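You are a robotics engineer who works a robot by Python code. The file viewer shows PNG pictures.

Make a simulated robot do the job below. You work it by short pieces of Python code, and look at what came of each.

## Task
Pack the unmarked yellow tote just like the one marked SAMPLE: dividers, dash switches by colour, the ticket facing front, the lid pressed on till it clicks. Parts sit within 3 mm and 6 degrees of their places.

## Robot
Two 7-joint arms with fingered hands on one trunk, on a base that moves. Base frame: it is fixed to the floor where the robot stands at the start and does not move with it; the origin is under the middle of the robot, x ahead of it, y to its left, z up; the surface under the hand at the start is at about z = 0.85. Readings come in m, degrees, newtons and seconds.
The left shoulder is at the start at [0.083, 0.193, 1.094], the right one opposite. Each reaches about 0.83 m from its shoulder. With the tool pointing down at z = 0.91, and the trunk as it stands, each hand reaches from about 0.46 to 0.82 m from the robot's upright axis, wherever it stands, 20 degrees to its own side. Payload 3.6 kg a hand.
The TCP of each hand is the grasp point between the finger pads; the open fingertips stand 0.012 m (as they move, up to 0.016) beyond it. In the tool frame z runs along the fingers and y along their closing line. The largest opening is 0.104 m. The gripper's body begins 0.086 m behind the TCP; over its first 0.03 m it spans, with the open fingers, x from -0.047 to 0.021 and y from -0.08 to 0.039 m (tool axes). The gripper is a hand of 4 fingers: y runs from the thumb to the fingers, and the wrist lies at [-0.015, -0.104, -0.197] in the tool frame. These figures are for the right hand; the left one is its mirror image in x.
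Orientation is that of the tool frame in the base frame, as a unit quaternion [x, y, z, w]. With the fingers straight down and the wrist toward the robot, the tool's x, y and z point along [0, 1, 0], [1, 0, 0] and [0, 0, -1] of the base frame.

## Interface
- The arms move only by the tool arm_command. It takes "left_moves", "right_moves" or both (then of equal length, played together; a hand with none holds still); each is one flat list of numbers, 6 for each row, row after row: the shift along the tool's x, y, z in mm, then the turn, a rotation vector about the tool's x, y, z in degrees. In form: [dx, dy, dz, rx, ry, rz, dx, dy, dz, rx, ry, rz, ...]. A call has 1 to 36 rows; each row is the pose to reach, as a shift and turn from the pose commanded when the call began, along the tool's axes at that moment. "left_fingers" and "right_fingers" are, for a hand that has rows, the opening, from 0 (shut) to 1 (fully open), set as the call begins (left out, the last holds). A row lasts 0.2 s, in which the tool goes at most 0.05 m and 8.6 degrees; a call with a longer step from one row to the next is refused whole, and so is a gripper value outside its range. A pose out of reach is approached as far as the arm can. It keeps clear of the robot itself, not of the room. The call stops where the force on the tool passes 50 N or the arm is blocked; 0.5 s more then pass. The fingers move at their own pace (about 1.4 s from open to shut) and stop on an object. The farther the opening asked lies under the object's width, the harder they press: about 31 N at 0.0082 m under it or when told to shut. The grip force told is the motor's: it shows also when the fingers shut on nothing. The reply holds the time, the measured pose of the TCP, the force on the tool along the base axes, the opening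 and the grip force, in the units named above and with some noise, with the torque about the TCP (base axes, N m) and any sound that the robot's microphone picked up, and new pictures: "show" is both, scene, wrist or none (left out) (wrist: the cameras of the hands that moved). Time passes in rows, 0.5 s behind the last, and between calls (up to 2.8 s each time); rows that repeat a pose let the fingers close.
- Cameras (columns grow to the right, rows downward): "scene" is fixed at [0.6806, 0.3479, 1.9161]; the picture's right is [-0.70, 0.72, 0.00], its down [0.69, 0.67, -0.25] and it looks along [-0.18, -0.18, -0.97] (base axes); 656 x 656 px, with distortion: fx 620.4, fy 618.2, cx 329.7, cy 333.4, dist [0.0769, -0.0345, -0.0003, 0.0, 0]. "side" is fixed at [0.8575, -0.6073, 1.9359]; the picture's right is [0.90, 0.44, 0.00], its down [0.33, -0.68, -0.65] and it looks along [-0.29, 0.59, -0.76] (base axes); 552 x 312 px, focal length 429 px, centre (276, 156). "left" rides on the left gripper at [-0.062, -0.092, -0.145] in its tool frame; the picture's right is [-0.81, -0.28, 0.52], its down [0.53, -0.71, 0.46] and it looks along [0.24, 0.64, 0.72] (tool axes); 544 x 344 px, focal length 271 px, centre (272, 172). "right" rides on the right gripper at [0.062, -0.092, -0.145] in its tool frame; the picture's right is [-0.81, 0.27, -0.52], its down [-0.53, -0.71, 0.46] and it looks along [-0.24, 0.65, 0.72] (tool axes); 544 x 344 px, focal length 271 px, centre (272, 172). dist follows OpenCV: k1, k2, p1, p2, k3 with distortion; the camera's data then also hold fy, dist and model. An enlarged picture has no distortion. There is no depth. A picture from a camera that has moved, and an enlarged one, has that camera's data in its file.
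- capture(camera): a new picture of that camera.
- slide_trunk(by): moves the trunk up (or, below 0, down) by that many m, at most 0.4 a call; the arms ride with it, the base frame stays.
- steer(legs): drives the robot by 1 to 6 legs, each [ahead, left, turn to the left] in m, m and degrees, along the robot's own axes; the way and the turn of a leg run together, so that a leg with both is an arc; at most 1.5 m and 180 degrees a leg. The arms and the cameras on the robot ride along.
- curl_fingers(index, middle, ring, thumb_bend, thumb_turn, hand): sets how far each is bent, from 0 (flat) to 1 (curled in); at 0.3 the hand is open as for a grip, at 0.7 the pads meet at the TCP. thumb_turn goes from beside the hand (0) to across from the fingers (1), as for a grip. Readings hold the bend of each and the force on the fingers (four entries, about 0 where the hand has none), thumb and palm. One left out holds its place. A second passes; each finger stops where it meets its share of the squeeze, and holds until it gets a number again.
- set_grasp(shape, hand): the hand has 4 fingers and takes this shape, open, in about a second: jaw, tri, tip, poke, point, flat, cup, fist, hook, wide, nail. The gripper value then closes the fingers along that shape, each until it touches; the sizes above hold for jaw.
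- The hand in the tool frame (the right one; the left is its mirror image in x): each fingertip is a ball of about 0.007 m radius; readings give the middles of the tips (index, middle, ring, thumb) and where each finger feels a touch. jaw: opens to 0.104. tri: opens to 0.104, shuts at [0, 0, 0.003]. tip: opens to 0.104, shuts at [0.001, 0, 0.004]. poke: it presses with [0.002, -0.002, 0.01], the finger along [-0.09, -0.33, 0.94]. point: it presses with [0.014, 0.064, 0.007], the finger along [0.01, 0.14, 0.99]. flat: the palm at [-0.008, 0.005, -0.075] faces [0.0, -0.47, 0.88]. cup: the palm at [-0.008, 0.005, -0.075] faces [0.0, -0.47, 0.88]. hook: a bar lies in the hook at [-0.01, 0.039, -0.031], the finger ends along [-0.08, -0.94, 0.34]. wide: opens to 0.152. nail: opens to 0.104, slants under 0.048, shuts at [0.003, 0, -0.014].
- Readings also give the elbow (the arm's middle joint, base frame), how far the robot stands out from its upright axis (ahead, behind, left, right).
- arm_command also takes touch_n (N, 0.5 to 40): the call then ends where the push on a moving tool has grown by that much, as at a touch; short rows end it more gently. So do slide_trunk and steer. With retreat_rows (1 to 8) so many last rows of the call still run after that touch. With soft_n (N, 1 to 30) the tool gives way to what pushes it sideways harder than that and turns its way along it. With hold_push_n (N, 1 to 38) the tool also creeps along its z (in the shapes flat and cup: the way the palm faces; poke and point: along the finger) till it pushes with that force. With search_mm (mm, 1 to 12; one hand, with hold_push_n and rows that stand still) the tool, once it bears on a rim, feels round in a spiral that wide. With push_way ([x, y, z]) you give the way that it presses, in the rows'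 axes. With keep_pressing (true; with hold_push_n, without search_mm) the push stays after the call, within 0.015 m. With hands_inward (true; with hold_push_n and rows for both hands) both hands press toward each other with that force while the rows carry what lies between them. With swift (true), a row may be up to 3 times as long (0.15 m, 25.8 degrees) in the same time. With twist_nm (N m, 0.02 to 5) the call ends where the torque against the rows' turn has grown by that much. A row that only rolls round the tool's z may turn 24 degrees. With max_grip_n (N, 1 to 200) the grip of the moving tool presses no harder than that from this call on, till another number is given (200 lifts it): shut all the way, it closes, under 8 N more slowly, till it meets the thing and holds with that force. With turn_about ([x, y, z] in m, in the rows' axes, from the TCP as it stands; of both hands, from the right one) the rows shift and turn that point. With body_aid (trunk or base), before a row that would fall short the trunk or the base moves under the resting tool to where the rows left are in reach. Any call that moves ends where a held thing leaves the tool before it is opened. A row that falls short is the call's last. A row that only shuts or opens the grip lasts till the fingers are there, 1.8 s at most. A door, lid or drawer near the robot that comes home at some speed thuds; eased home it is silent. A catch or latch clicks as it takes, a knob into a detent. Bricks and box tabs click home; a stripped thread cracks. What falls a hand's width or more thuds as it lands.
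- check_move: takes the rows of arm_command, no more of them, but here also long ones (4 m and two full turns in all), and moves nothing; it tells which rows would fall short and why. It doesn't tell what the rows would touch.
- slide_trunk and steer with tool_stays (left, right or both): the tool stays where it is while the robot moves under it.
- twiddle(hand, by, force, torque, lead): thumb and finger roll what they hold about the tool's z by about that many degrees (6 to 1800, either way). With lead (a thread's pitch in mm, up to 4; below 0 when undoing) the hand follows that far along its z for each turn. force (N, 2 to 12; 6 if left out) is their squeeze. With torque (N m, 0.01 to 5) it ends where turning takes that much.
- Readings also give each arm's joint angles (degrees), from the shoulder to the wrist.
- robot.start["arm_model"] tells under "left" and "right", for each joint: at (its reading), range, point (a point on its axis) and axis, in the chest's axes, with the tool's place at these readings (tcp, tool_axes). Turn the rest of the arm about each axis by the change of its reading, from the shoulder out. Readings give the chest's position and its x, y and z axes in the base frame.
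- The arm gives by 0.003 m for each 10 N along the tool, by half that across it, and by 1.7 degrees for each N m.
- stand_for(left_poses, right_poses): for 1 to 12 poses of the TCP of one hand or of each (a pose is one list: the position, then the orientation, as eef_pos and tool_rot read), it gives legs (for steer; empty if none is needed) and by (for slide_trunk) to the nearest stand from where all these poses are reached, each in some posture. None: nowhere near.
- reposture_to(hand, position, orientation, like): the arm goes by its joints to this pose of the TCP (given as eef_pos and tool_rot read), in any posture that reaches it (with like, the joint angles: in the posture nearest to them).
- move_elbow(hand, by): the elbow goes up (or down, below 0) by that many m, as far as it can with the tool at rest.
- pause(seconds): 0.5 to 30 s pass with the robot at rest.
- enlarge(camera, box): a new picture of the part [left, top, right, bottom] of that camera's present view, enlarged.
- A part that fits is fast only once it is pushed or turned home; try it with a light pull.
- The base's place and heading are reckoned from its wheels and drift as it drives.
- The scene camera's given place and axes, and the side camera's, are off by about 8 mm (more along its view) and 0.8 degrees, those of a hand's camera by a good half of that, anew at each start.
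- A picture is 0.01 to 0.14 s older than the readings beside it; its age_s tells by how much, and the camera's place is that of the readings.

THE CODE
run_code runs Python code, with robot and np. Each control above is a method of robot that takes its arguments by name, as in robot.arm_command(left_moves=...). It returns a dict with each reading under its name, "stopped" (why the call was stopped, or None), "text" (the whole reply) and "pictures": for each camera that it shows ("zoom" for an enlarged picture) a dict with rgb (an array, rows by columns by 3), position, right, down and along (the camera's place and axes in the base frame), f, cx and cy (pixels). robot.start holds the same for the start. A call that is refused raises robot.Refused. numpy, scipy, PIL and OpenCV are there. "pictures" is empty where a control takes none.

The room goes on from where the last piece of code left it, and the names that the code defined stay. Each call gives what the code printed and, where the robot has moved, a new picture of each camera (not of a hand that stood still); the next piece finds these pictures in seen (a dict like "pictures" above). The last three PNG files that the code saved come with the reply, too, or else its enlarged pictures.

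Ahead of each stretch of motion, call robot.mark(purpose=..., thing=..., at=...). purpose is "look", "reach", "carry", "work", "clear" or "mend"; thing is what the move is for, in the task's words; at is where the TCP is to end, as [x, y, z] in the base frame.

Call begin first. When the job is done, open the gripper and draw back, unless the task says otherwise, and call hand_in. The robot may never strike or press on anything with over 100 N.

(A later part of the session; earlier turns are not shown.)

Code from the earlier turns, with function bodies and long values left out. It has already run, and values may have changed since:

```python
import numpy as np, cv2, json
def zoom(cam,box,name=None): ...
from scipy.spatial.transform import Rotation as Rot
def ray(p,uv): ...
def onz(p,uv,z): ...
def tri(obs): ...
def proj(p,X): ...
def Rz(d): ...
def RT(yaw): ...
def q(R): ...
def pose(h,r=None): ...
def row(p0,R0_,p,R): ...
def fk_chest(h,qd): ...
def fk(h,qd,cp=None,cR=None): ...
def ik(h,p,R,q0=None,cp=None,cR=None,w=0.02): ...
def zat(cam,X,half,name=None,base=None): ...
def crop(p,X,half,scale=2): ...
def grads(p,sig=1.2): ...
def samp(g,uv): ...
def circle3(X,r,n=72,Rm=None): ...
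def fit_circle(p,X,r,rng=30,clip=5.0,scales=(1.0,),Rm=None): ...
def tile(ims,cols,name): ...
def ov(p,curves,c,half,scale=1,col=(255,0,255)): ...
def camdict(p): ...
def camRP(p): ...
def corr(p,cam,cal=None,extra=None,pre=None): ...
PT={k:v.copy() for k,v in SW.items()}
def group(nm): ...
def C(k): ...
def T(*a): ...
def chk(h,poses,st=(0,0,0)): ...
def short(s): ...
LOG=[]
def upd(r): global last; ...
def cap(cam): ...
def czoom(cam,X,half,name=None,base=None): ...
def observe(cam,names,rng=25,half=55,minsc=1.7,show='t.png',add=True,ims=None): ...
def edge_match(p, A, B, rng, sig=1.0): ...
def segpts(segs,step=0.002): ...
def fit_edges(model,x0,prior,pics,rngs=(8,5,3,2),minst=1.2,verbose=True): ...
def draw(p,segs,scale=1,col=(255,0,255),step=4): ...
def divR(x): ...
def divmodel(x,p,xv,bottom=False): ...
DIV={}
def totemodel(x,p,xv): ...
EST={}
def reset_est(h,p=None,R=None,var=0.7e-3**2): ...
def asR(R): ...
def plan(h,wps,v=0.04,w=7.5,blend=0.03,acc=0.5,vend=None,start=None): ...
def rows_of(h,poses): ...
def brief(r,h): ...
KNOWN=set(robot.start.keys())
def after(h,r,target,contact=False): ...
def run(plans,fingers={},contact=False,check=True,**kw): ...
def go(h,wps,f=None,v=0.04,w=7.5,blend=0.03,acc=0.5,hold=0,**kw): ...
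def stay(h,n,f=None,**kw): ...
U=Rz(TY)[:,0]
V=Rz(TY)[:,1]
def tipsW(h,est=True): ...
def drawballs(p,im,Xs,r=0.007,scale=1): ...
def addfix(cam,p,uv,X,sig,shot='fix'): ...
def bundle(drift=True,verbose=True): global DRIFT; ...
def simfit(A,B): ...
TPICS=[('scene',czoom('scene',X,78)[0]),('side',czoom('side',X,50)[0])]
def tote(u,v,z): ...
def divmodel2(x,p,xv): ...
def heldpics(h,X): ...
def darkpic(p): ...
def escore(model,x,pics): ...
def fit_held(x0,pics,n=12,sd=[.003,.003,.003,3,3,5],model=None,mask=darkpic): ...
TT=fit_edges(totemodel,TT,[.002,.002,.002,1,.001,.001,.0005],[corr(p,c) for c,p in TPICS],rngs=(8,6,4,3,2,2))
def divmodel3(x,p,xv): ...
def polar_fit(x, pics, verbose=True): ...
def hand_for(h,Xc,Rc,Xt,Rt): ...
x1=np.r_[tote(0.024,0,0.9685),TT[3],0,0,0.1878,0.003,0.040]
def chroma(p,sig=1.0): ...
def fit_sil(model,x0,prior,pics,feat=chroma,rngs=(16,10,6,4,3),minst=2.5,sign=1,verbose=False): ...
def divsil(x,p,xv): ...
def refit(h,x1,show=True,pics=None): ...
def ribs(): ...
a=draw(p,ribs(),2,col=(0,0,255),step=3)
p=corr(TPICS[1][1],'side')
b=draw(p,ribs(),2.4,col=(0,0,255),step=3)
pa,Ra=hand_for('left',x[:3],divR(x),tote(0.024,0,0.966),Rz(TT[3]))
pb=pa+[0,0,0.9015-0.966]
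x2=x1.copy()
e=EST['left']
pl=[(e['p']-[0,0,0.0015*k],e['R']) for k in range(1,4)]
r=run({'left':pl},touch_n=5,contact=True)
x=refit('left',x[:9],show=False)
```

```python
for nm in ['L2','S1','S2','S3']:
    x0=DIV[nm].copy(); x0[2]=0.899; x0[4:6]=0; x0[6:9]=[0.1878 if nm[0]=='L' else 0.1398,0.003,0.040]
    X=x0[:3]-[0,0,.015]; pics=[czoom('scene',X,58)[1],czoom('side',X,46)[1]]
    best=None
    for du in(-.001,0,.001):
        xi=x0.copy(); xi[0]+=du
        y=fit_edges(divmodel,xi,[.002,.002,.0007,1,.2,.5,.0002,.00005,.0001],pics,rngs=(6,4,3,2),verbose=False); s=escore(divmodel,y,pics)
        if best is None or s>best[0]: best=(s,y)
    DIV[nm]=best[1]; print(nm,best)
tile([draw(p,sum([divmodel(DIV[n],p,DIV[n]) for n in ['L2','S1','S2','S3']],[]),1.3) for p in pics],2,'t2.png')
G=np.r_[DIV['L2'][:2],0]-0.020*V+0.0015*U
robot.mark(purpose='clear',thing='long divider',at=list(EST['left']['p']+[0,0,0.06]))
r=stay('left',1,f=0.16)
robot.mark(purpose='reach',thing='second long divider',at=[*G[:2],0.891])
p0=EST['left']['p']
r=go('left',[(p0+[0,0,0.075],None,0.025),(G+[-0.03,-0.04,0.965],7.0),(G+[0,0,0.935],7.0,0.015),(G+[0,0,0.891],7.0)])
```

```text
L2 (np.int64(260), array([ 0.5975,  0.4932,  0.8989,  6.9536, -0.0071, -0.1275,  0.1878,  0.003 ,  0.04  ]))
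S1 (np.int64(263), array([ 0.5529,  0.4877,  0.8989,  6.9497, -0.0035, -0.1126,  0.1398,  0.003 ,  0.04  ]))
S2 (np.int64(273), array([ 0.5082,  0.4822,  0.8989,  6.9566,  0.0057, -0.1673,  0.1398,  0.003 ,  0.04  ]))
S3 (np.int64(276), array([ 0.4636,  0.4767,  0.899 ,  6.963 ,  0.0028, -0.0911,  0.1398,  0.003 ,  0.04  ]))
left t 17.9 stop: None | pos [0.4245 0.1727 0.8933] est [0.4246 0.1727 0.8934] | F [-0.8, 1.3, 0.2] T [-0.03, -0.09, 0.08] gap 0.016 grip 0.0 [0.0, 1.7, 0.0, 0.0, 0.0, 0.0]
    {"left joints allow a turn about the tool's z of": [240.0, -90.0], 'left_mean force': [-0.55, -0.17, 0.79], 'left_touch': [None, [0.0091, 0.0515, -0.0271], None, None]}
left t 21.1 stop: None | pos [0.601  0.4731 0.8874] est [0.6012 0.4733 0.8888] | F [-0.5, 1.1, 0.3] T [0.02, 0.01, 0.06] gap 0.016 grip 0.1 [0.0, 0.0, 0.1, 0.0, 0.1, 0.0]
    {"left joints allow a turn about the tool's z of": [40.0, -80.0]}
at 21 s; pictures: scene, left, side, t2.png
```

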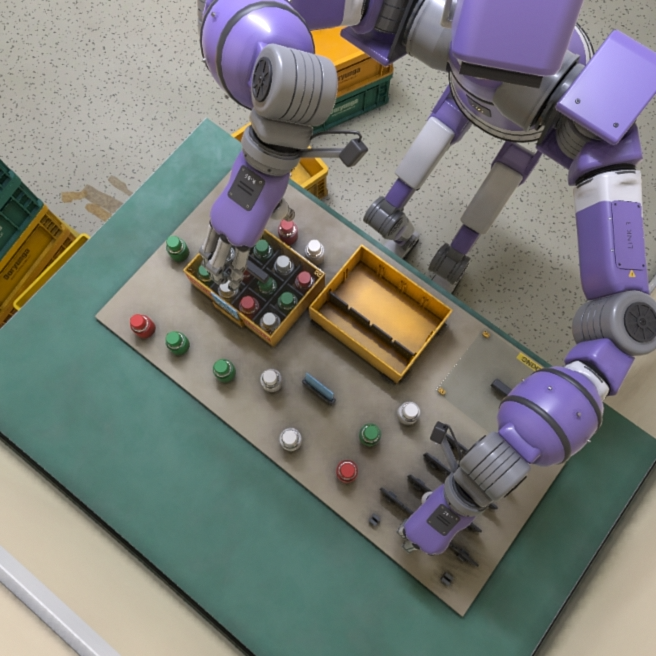

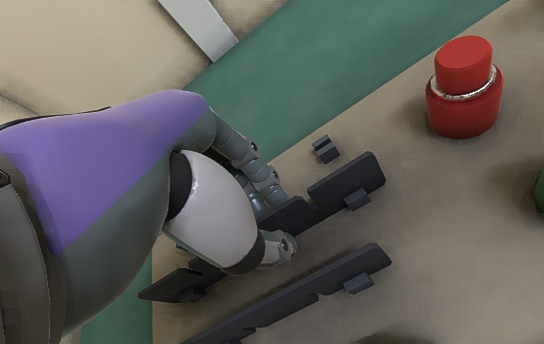

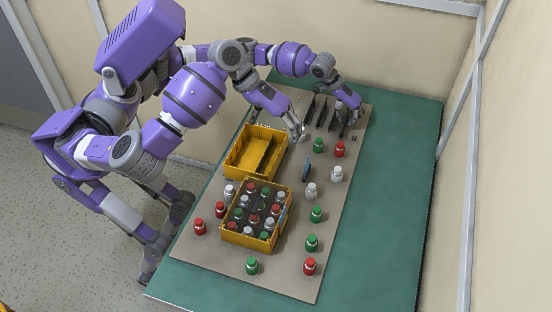

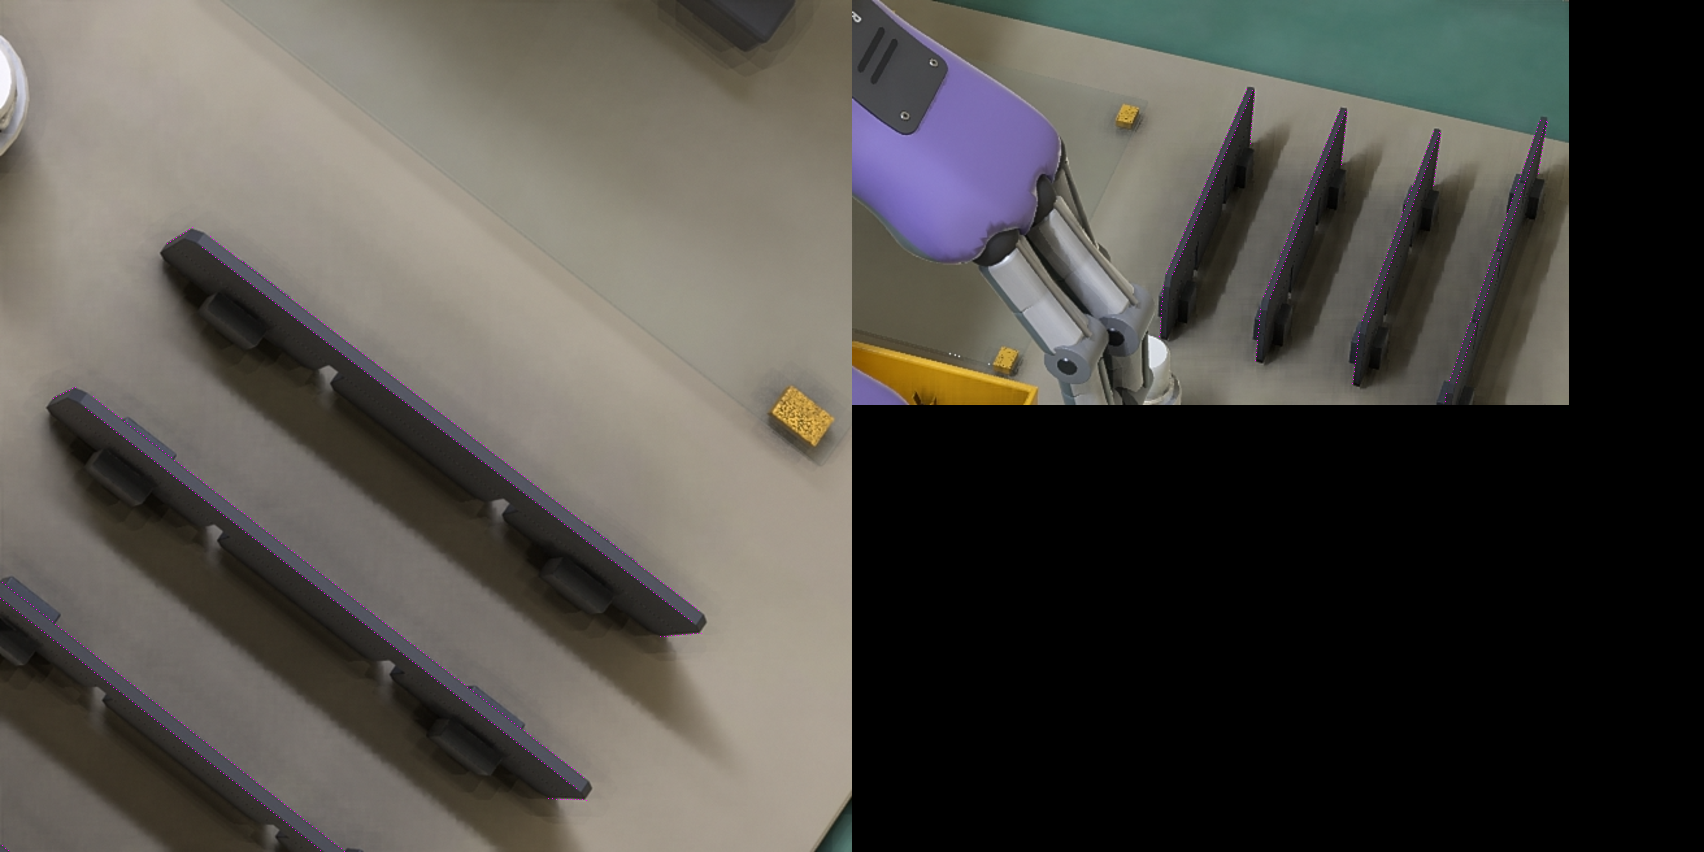

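```python
def skew(a): return np.array([[0,-a[2],a[1]],[a[2],0,-a[0]],[-a[1],a[0],0]])
for h in EST: EST[h]['P']=np.diag([0.8e-3**2]*3+[np.radians(0.25)**2]*3)
def after(h,r,target,contact=False,pl=None):
    pm,Rm=pose(h,r); e=EST[h]; p,R=target; P=e['P']
    extra=np.zeros((6,6))
    if r['stopped'] and pl is not None:
        pts=[(e['p'],e['R'])]+pl; best=None
        for (a,Ra),(b,Rb) in zip(pts[:-1],pts[1:]):
            d=b-a; n2=d@d; t=np.clip((pm-a)@d/n2,0,1) if n2>1e-12 else 0
            qq=a+t*d; Rq=Ra@Rot.from_rotvec(t*Rot.from_matrix(Ra.T@Rb).as_rotvec()).as_matrix()
            c=np.linalg.norm(pm-qq)+0.05*Rot.from_matrix(Rq.T@Rm).magnitude()
            if best is None or c<best[0]: best=(c,qq,Rq,d/np.sqrt(n2) if n2>1e-12 else np.zeros(3))
        _,p,R,d=best; extra[:3,:3]=np.outer(d,d)*0.001**2+np.eye(3)*0.0004**2
    F=np.eye(6); F[:3,3:]=-skew(p-e['p'])
    P=F@P@F.T+np.diag([0.15e-3**2]*3+[np.radians(0.02)**2]*3)+extra
    e['p'],e['R']=np.array(p),R
    if not contact:
        z=np.r_[pm-p,Rot.from_matrix(Rm@R.T).as_rotvec()]
        if np.linalg.norm(z[:3])>0.004 or np.linalg.norm(z[3:])>0.02: print('!! off target by',z[:3],np.degrees(z[3:])); P=P+np.diag([.004**2]*3+[.005**2]*3)
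        K=P@np.linalg.inv(P+np.diag([0.8e-3**2]*3+[np.radians(0.25)**2]*3)); dx=K@z; P=(np.eye(6)-K)@P
        e['p']=p+dx[:3]; e['R']=Rot.from_rotvec(dx[3:]).as_matrix()@R
    e['P']=P
def brief(r,h):
    p,R=pose(h,r)
    print(h,'t',r['time_s'],'stop:',(r['stopped'] or '')[:70],'| pos',p,'d',((p-EST[h]['p'])*1000).round(1),np.degrees(Rot.from_matrix(R@EST[h]['R'].T).as_rotvec()).round(2),'| F',r.get(h+'_mean force',r[h+'_force']),'gap',r[h+'_finger_gap'],'grip',r[h+'_finger_force'],r.get(h+'_finger forces'),r.get(h+'_touch',''))
    ex={k:v for k,v in r.items() if k not in KNOWN and not k.startswith(('left','right','stopped'))}
    if ex: print('   ',ex)
def run(plans,fingers={},contact=False,check=True,**kw):
    n=max(len(p) for p in plans.values()); a={}
    for h,p in plans.items(): a[h+'_moves']=rows_of(h,p+[p[-1]]*(n-len(p)))
    if check:
        t=robot.check_move(**a)['text']
        if 'fall short' in t: raise RuntimeError(t)
    for h,f in fingers.items():
        if f is not None: a[h+'_fingers']=float(f)
    r=upd(robot.arm_command(**a,**kw))
    for h,p in plans.items(): after(h,r,p[-1],contact,p); brief(r,h)
    return r
TY=TT[3]=6.97
r=stay('left',1,f=0,max_grip_n=20,contact=True)
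assert min(r['left_finger forces'][:2])>3
G=EST['left']['p'].copy(); RG=EST['left']['R']
tgt=tote(-0.024+0.002,-0.020,0.968)
robot.mark(purpose='carry',thing='second long divider',at=list(tote(-0.022,-0.02,0.891)))
r=go('left',[(G+[0,0,0.075],None,0.025),(G+[-0.06,-0.06,0.097],TY-1),(tgt+[0.015,0.04,0.017],TY-3),(tgt,TY-4)],v=0.04)
x0=np.r_[EST['left']['p']+0.02*V-0.002*U+[0,0,0.011],TY,0,0,0.1878,0.003,0.040]
x=refit('left',x0)
```

```text
left t 22.2 stop:  | pos [0.601  0.4729 0.8875] d [-0.2 -0.4 -1.3] [-0.12 -0.14 -0.02] | F [-0.14, -0.01, 0.24] gap 0.0 grip 19.8 [8.0, 5.6, 0.1, 0.0, 13.6, 0.0] [[-0.009, 0.0008, 0.0039], [0.0093, 0.001, 0.0029], None, [-0.0002, -0.0019, 0.0032]]
left t 25.3 stop:  | pos [0.3786 0.1675 0.9703] d [-0.3 -0.6  0.5] [ 0.1  -0.    0.01] | F [0.2, -0.1, -0.5] gap 0.0 grip 20.4 [11.1, 7.9, 0.0, 0.0, 18.5, 0.0] [[-0.004, 0.0017, 0.004], [0.0078, 0.0014, 0.0018], None, [0.0001, -0.0013, 0.0024]]
310 [ 0.3772  0.1878  0.9818 10.7286  2.5304  6.7248  0.1879  0.003   0.04   -0.0006 -0.0001 -0.0001] [(116, 119, -0.03), (77, 85, -0.01), (117, 119, -0.01)]
310 [ 0.3772  0.1879  0.9819 10.7301  2.5284  6.7081  0.1879  0.003   0.04   -0.0007 -0.0001 -0.    ] [(116, 119, 0.0), (77, 85, -0.0), (117, 121, 0.01)]
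310 [ 0.3772  0.1878  0.9819 10.7305  2.532   6.7003  0.1879  0.003   0.04   -0.0007 -0.0001 -0.    ] [(116, 119, -0.0), (77, 85, -0.0), (117, 121, 0.02)]
in tote [-0.0209 -0.0012  0.9818] yaw 3.76 [2.5304 6.7248]
at 25 s; pictures: scene, left, side, t2.png
```

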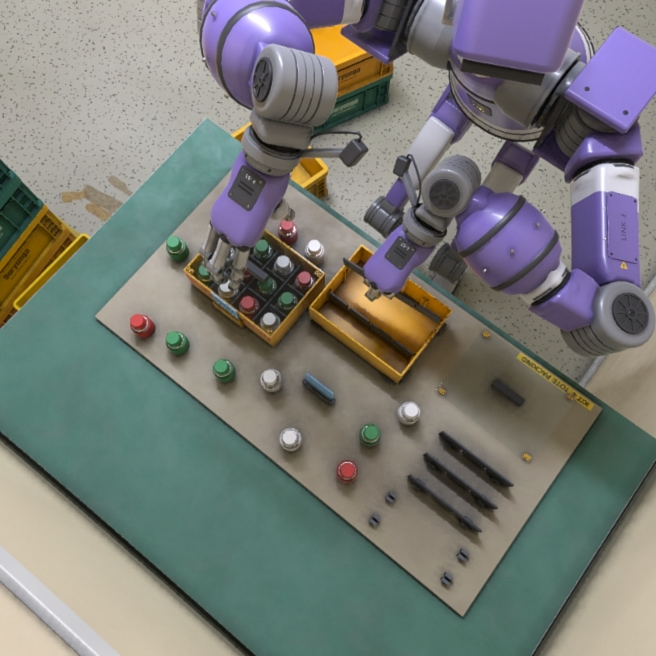

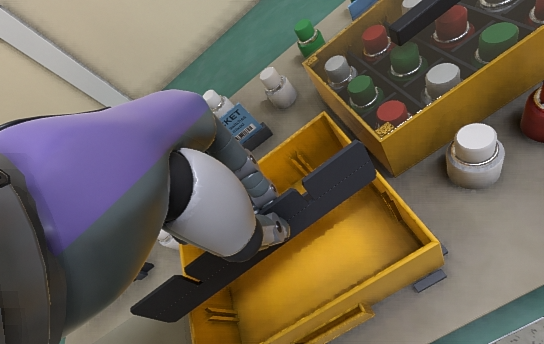

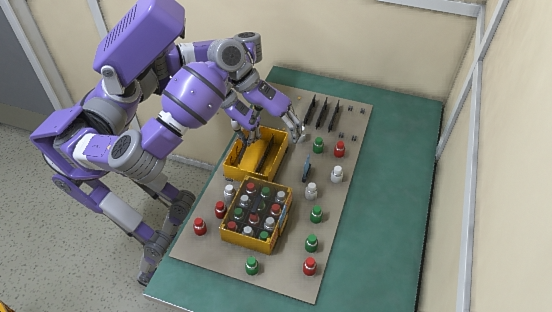

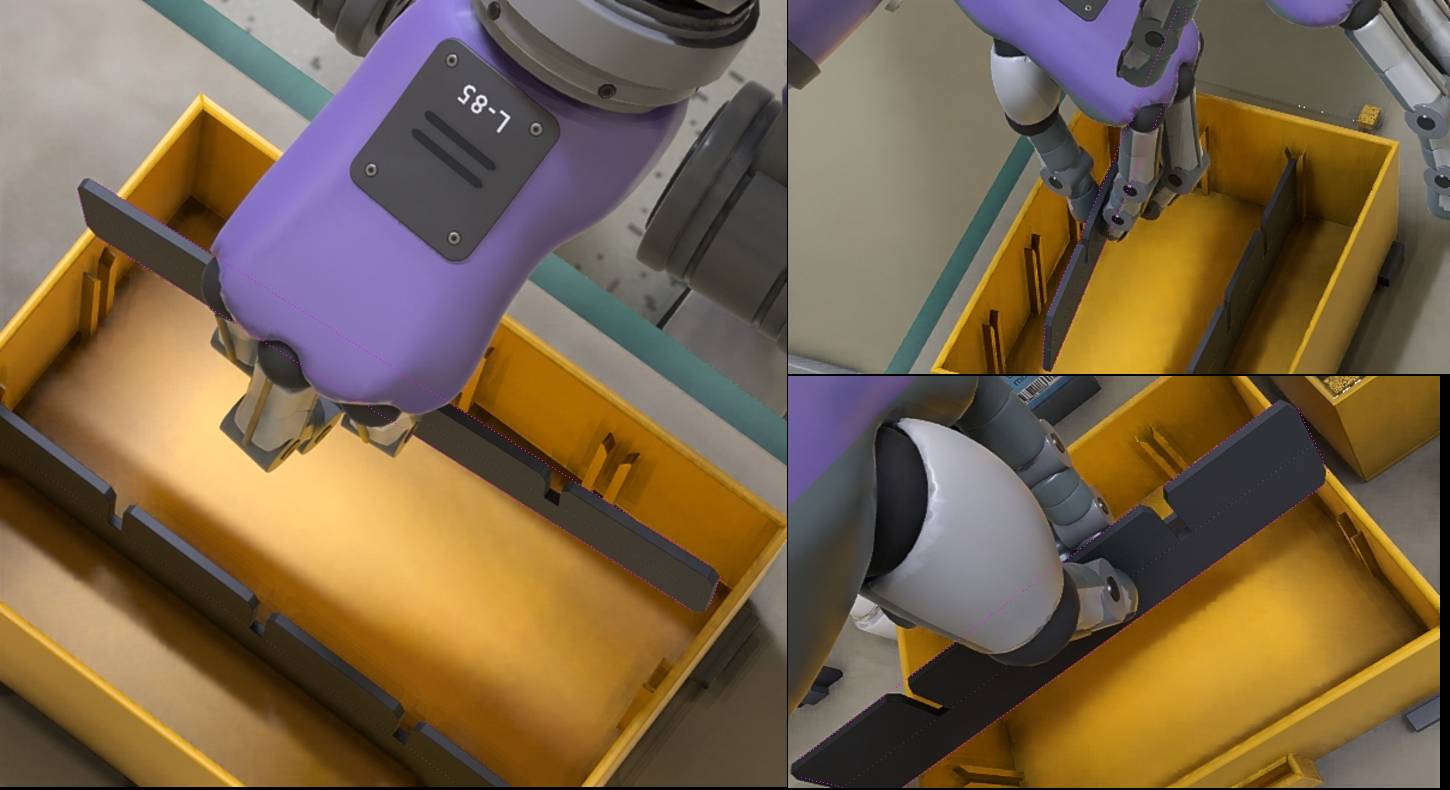

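```python
POCK=[czoom('left',tote(-0.08,-0.02,0.895),60,'a.png')[0]]
def insert(h,x,ut,vt,yaw,ztop0=0.9675,zend=0.9005,touch=6,meas=True):
    p1,R1=hand_for(h,x[:3],divR(x),tote(ut,vt,ztop0),Rz(TT[3]+yaw))
    go(h,[(p1,R1)],v=0.02,w=4)
    x1=np.r_[tote(ut,vt,ztop0),TT[3]+yaw,0,0,x[6:9]]
    x=refit(h,x1)
    d=Rz(-TT[3])@(x[:3]-x1[:3])
    assert np.abs(d).max()<0.004 and abs(x[3]-x1[3])<2,'off'
    pa,Ra=hand_for(h,x[:3],divR(x),tote(ut,vt,0.966),Rz(TT[3]+yaw))
    pb=pa+[0,0,zend-0.966]
    pl=[(pa,Ra)]+[(pa+(pb-pa)*k/13,Ra) for k in range(1,14)]
    r=run({h:pl},touch_n=touch,contact=True)
    print('left to go mm',(r[h+'_eef_pos'][2]-pb[2])*1000)
    x2=x1.copy(); x2[2]=zend+(r[h+'_eef_pos'][2]-pb[2])
    return refit(h,x2)
x=insert('left',x,-0.024,0,0,zend=0.900)
```

```text
left t 26.5 stop:  | pos [0.3767 0.1687 0.9557] d [ 0.6  0.1 -0.2] [ 0.16 -0.07 -0.22] | F [-0.2, -0.5, 1.2] gap 0.0 grip 20.2 [11.2, 7.5, 0.0, 0.1, 18.6, 0.0] [[-0.004, 0.0018, 0.0037], [0.0098, 0.0012, 0.0022], None, [0.0022, -0.0012, 0.0024]]
346 [ 0.3763  0.1893  0.9677  6.2642 -0.3241  0.3764  0.1879  0.003   0.04   -0.0006  0.0005  0.0005] [(123, 124, 0.21), (88, 91, -0.01), (135, 137, 0.01)]
346 [ 0.3763  0.1893  0.9677  6.264  -0.3269  0.3755  0.1879  0.003   0.04   -0.0007  0.0005  0.0005] [(123, 124, 0.12), (88, 90, -0.01), (135, 137, 0.0)]
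346 [ 0.3763  0.1893  0.9677  6.2635 -0.3262  0.378   0.1879  0.003   0.04   -0.0007  0.0005  0.0005] [(123, 124, 0.23), (88, 90, -0.01), (135, 137, 0.01)]
in tote [-0.0217  0.0004  0.9677] yaw -0.71 [-0.3241  0.3764]
left t 30.2 stop: stopped in row 14 (left hand): the force on the tool changed by as muc | pos [0.3738 0.1675 0.8924] d [-0.4 -0.5  0. ] [-0.11 -0.04  0.06] | F [0.3, -0.3, 2.2] gap 0.0 grip 19.6 [10.4, 9.0, 0.0, 0.0, 19.4, 0.0] [[-0.008, -0.0003, 0.0042], [0.0105, 0.0019, 0.0027], None, [0.0028, -0.0017, 0.0033]]
left to go mm 4.303294798531088
145 [ 0.3721  0.1896  0.9019  5.2532 -2.6877  0.6787  0.1878  0.003   0.04    0.0016 -0.0006 -0.0002] [(28, 33, -0.01), (18, 28, 0.33), (99, 102, 0.02)]
126 [ 0.3746  0.1895  0.9033  5.75   -1.8183  4.8625  0.1879  0.003   0.04    0.0008 -0.0008 -0.0001] [(25, 32, -0.05), (16, 35, 0.74), (85, 95, 0.03)]
123 [  0.3643   0.1897   0.8969   5.4524  -4.7188 -17.0487   0.1879   0.003    0.04    -0.0004  -0.0001  -0.0003] [(15, 32, -0.55), (22, 42, -0.3), (86, 93, 0.01)]
in tote [-0.0258  0.0012  0.9019] yaw -1.72 [-2.6877  0.6787]
at 30 s; pictures: scene, left, side, a.png, t2.png
```

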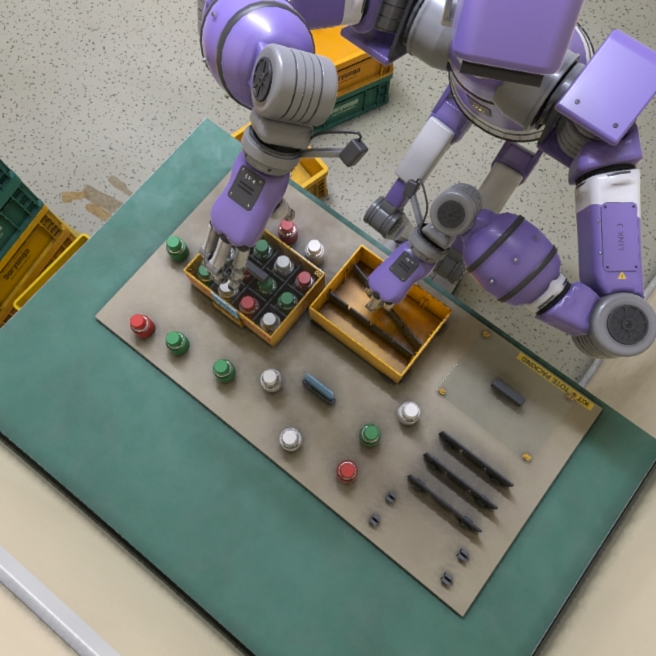

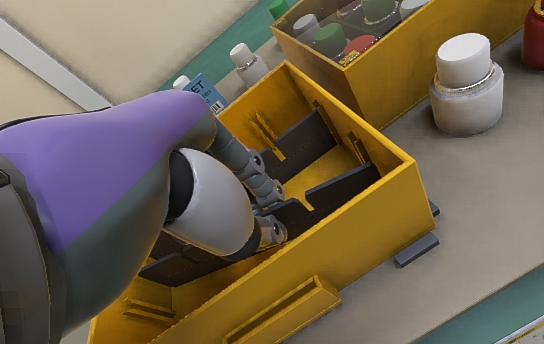

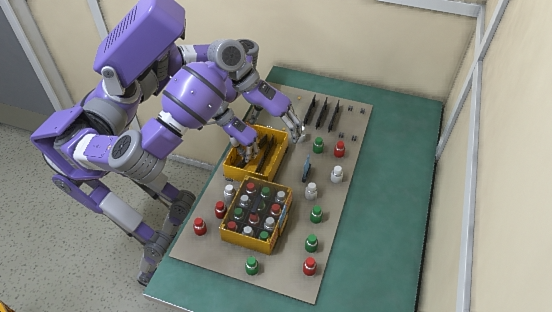

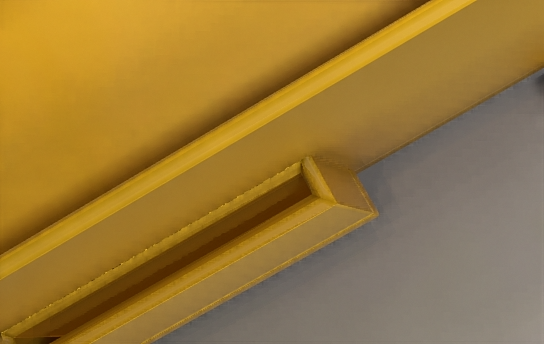

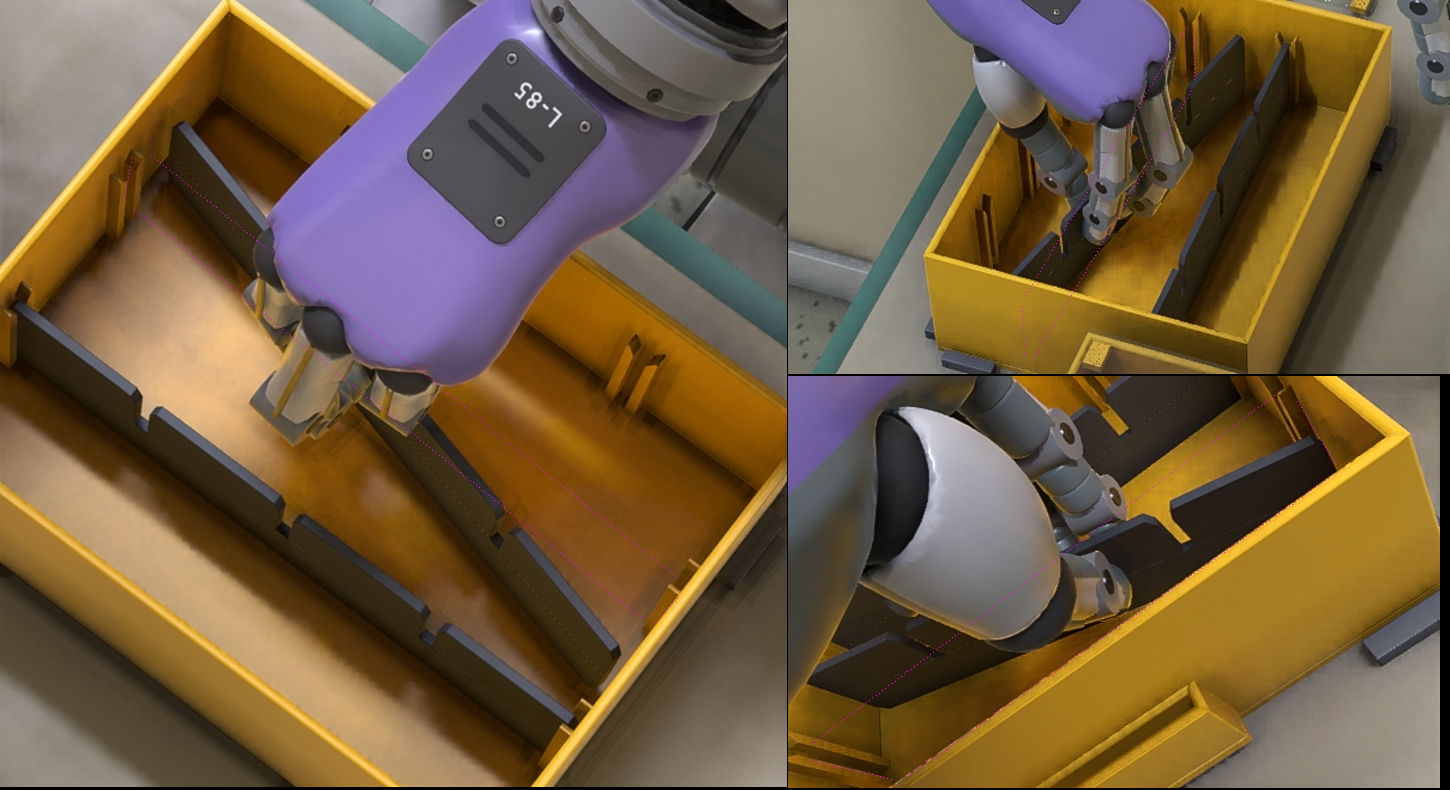

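```python
for l in LOG[-5:]: print(l['time_s'],l['left_fingertips'],l['left_bend'],l['left_finger forces'],l['left_ft_torque'])
x0=np.r_[tote(-0.018,0.0,0.903),TY-17,0,0,0.1878,0.003,0.040]
x=refit('left',x0)
X=TT[:3]-[0,0,.01]
TP2=[('scene',czoom('scene',X,78)[0]),('side',czoom('side',X,50)[0])]
T2=fit_edges(totemodel,TT,[.002,.002,.0003,1,.0001,.0001,.0001],[corr(p,c) for c,p in TP2],rngs=(8,6,4,3,2,2));print(TT,T2)
czoom('side',EST['left']['p']+[0,0,0.02],30,'a.png')
czoom('left',EST['left']['p']+[0,0,0.0],60,'b.png');
```

```text
21.1 [[-0.0081, 0.0156, 0.0035], [0.0075, 0.0165, 0.0041], [0.0252, -0.0074, -0.0552], [0.0008, -0.0164, 0.0037]] [0.63, 0.64, 0.95, 0.64, 1.0] [0.0, 0.0, 0.1, 0.0, 0.1, 0.0] [0.02, 0.01, 0.06]
22.2 [[-0.0091, 0.0057, 0.0043], [0.0092, 0.0067, 0.0029], [0.0249, -0.0062, -0.0573], [-0.0006, -0.0072, 0.0024]] [0.7, 0.7, 0.96, 0.7, 1.0] [8.0, 5.6, 0.1, 0.0, 13.6, 0.0] [-0.01, -0.04, 0.0]
25.3 [[-0.004, 0.0073, 0.0044], [0.0091, 0.0051, 0.003], [0.0249, -0.0042, -0.0659], [-0.0006, -0.0058, 0.0017]] [0.69, 0.71, 1.0, 0.7, 1.0] [11.1, 7.9, 0.0, 0.0, 18.5, 0.0] [0.01, -0.03, 0.03]
26.5 [[-0.004, 0.0073, 0.0044], [0.0103, 0.0047, 0.0032], [0.0249, -0.0042, -0.0659], [0.0006, -0.0063, 0.0026]] [0.69, 0.71, 1.0, 0.7, 1.0] [11.2, 7.5, 0.0, 0.1, 18.6, 0.0] [0.01, -0.02, 0.01]
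30.2 [[-0.0076, 0.0033, 0.0044], [0.0102, 0.0062, 0.0035], [0.0249, -0.0042, -0.0659], [0.0018, -0.007, 0.0027]] [0.7, 0.7, 1.0, 0.7, 1.0] [10.4, 9.0, 0.0, 0.0, 19.4, 0.0] [0.03, 0.0, 0.0]
287 [ 0.3776  0.1899  0.9033 -7.4469 -0.0394 -0.6746  0.1878  0.003   0.04    0.0003 -0.0004  0.    ] [(107, 109, 0.01), (83, 83, -0.0), (97, 99, 0.01)]
287 [ 0.3776  0.19    0.9033 -7.4464 -0.0359 -0.674   0.1878  0.003   0.04    0.0003 -0.0004  0.    ] [(108, 111, 0.02), (83, 83, 0.01), (96, 98, -0.0)]
286 [ 0.3776  0.19    0.9033 -7.4491 -0.0346 -0.6724  0.1878  0.003   0.04    0.0003 -0.0004  0.    ] [(107, 110, 0.02), (83, 83, -0.01), (96, 98, -0.01)]
in tote [-0.0203  0.0009  0.9033] yaw -14.42 [-0.0394 -0.6746]
  n 195 / 225 med 0.25;  n 192 / 225 med 0.49;
[0.3979 0.1916 0.9251 6.97   0.0735 0.0975 0.0028] [0.3987 0.1924 0.925  6.9623 0.0735 0.0975 0.0028]
at 30 s; pictures: t2.png, a.png, b.png
```

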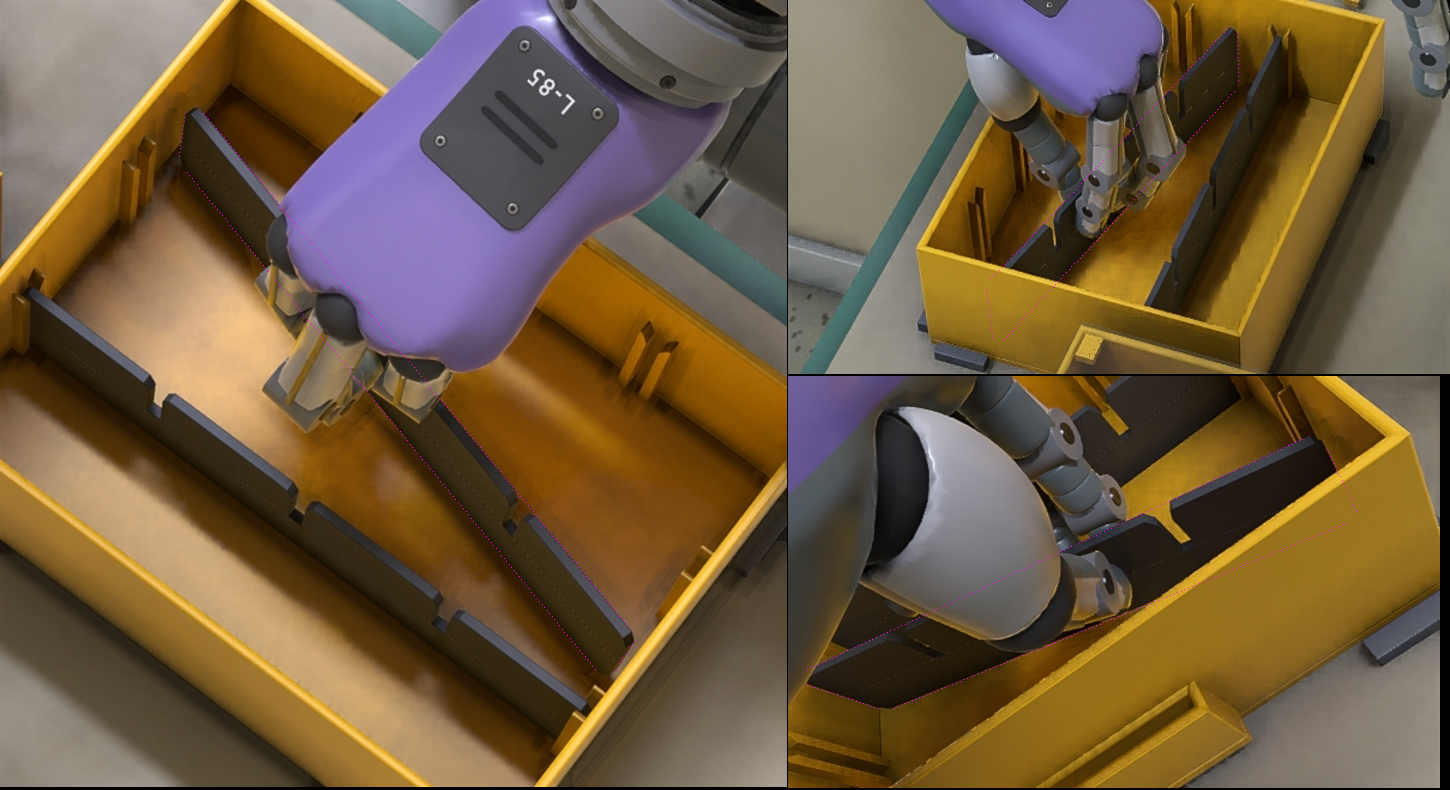

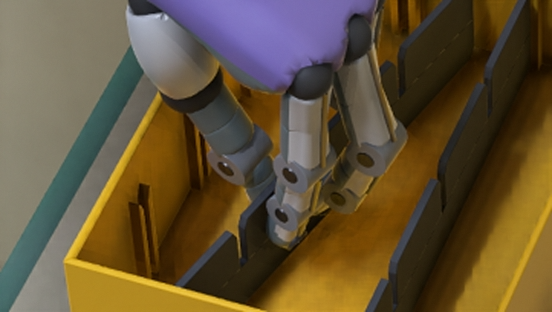

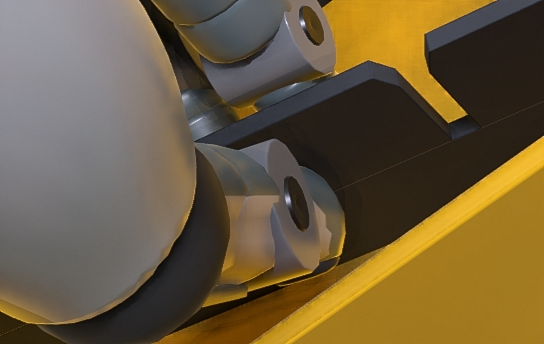

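```python
TT=T2.copy(); TY=TT[3]; U=Rz(TY)[:,0];V=Rz(TY)[:,1]
robot.mark(purpose='mend',thing='second long divider',at=list(tote(-0.022,-0.02,0.891)))
reset=EST['left']
pu,Ru=hand_for('left',x[:3],divR(x),x[:3]+[0,0,0.055],divR(x))
p1,R1=hand_for('left',x[:3],divR(x),tote(-0.024,0,0.970),Rz(TY))
pm,Rm_=hand_for('left',x[:3],divR(x),tote(-0.022,0,0.970),Rz(TY-10))
r=go('left',[(pu,Ru,0.008),(pm,Rm_,0.003),(p1,R1)],v=0.025,w=4)
x=refit('left',np.r_[tote(-0.024,0,0.970),TY,0,0,x[6:9]])
print(r['left_fingertips'])
```

```text
left t 32.2 stop:  | pos [0.3777 0.1683 0.9563] d [ 0.5  0.5 -0.8] [0.15 0.17 0.  ] | F [1.1, -0.7, -0.8] gap 0.0 grip 19.8 [10.2, 9.4, 0.1, 0.0, 19.6, 0.0] [[-0.0091, 0.0006, 0.0029], [0.0116, 0.0018, 0.0034], None, [0.0014, -0.0025, 0.0021]]
350 [ 0.3758  0.1892  0.9674  6.625  -2.0373 -1.0846  0.1879  0.003   0.04   -0.0003 -0.0005 -0.0004] [(125, 126, 0.0), (92, 99, -0.0), (133, 135, -0.0)]
350 [ 0.3758  0.1892  0.9674  6.624  -2.0358 -1.0867  0.1879  0.003   0.04   -0.0003 -0.0005 -0.0004] [(125, 126, 0.0), (92, 99, -0.0), (133, 135, -0.0)]
350 [ 0.3758  0.1892  0.9674  6.6246 -2.0355 -1.0878  0.1879  0.003   0.04   -0.0003 -0.0005 -0.0004] [(125, 126, 0.01), (92, 99, 0.0), (133, 135, -0.0)]
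in tote [-0.0232 -0.0004  0.9674] yaw -0.34 [-2.0373 -1.0846]
[[-0.0099, 0.0038, 0.0039], [0.0102, 0.0062, 0.0035], [0.0249, -0.0042, -0.0659], [0.0018, -0.007, 0.0027]]
at 32 s; pictures: scene, left, side, t2.png
```

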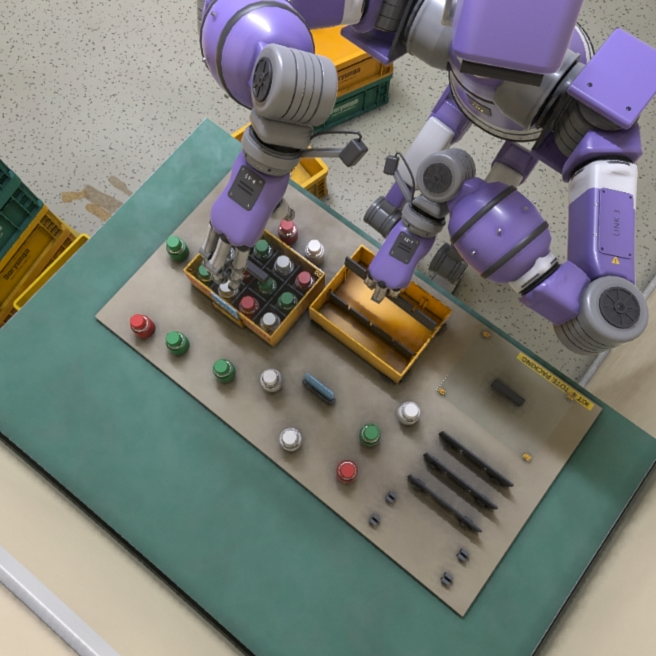

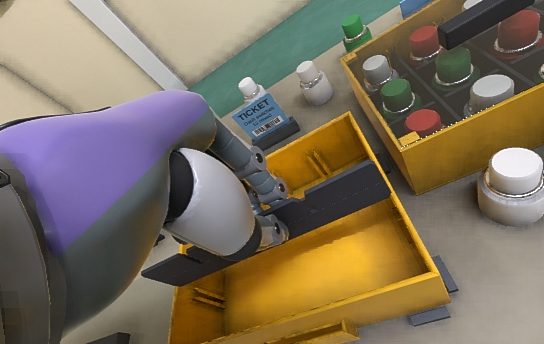

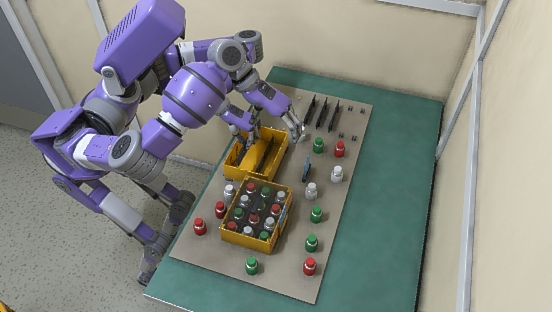

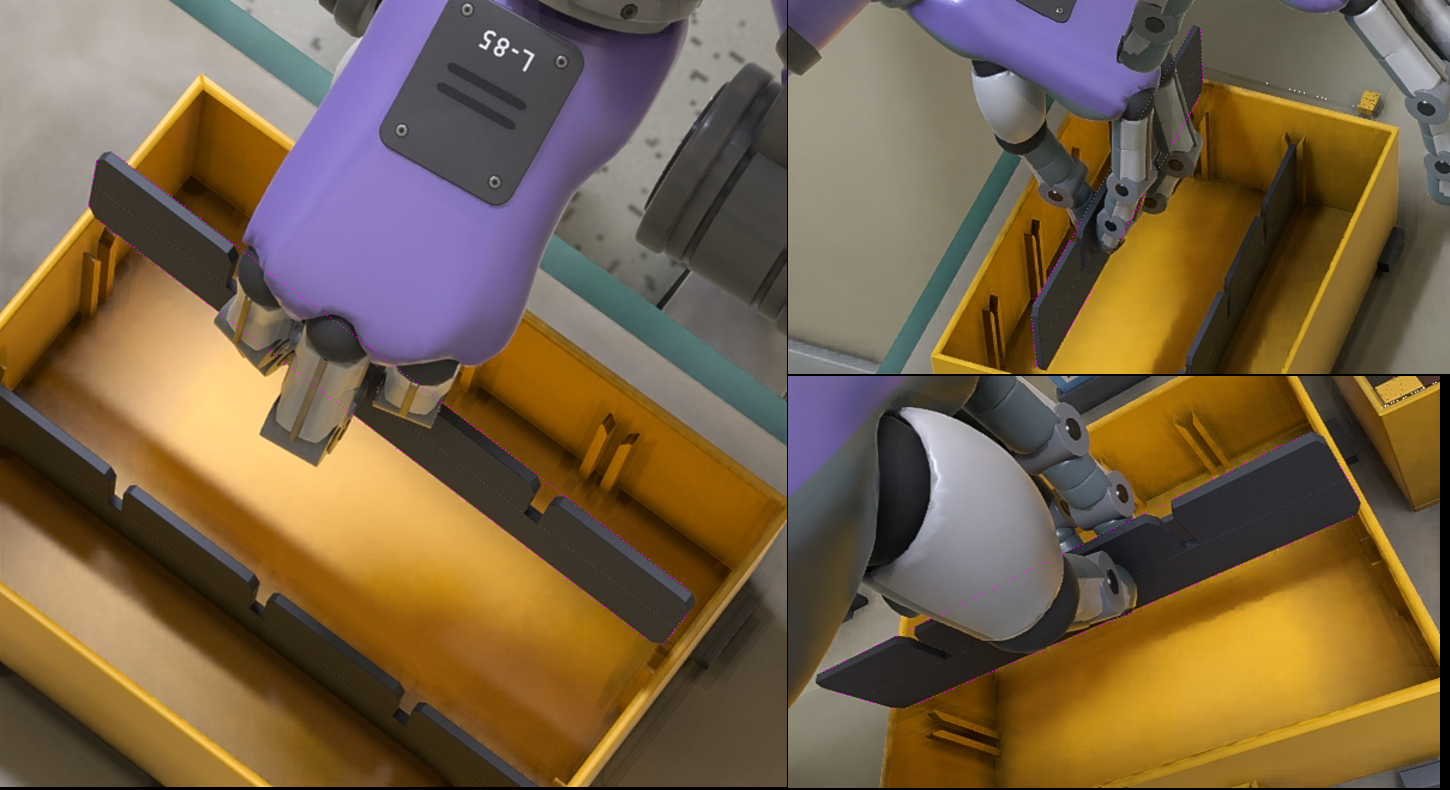

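```python
pa,Ra=hand_for('left',x[:3],divR(x),tote(-0.024,0,0.967),Rz(TY))
pl=plan('left',[(pa,Ra)],v=0.005,w=1.5)+[(pa-[0,0,0.004*k],Ra) for k in range(1,5)]
r=run({'left':pl},touch_n=3)
x=refit('left',np.r_[tote(-0.024,0,0.951),TY,0,0,x[6:9]])
print(r['left_fingertips'])
```

```text
left t 34.3 stop:  | pos [0.3772 0.1684 0.9406] d [ 0.6 -0.   0.4] [ 0.06 -0.08  0.06] | F [-0.6, -0.6, 0.3] gap 0.0 grip 20.0 [11.2, 9.7, 0.0, 0.1, 20.6, 0.0] [[-0.0102, -0.0002, 0.0037], [0.0113, 0.0026, 0.003], None, [-0.0001, -0.0024, 0.0033]]
340 [ 0.3746  0.189   0.9512  8.0948  0.1173 -0.2423  0.1879  0.003   0.0399 -0.0011 -0.0003 -0.0003] [(121, 121, -0.01), (84, 92, -0.0), (135, 135, 0.01)]
340 [ 0.3746  0.189   0.9512  8.0939  0.1205 -0.2471  0.1879  0.003   0.0399 -0.0012 -0.0003 -0.0003] [(121, 121, 0.0), (84, 92, -0.02), (135, 135, 0.02)]
340 [ 0.3746  0.189   0.9512  8.0942  0.1178 -0.2487  0.1879  0.003   0.0399 -0.0011 -0.0003 -0.0003] [(121, 122, -0.0), (84, 92, -0.01), (135, 135, 0.0)]
in tote [-0.0244 -0.0005  0.9512] yaw 1.13 [ 0.1173 -0.2423]
[[-0.0099, 0.0038, 0.0039], [0.0102, 0.0062, 0.0035], [0.0249, -0.0042, -0.0659], [0.0015, -0.0069, 0.0031]]
at 34 s; pictures: scene, left, side, t2.png
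```

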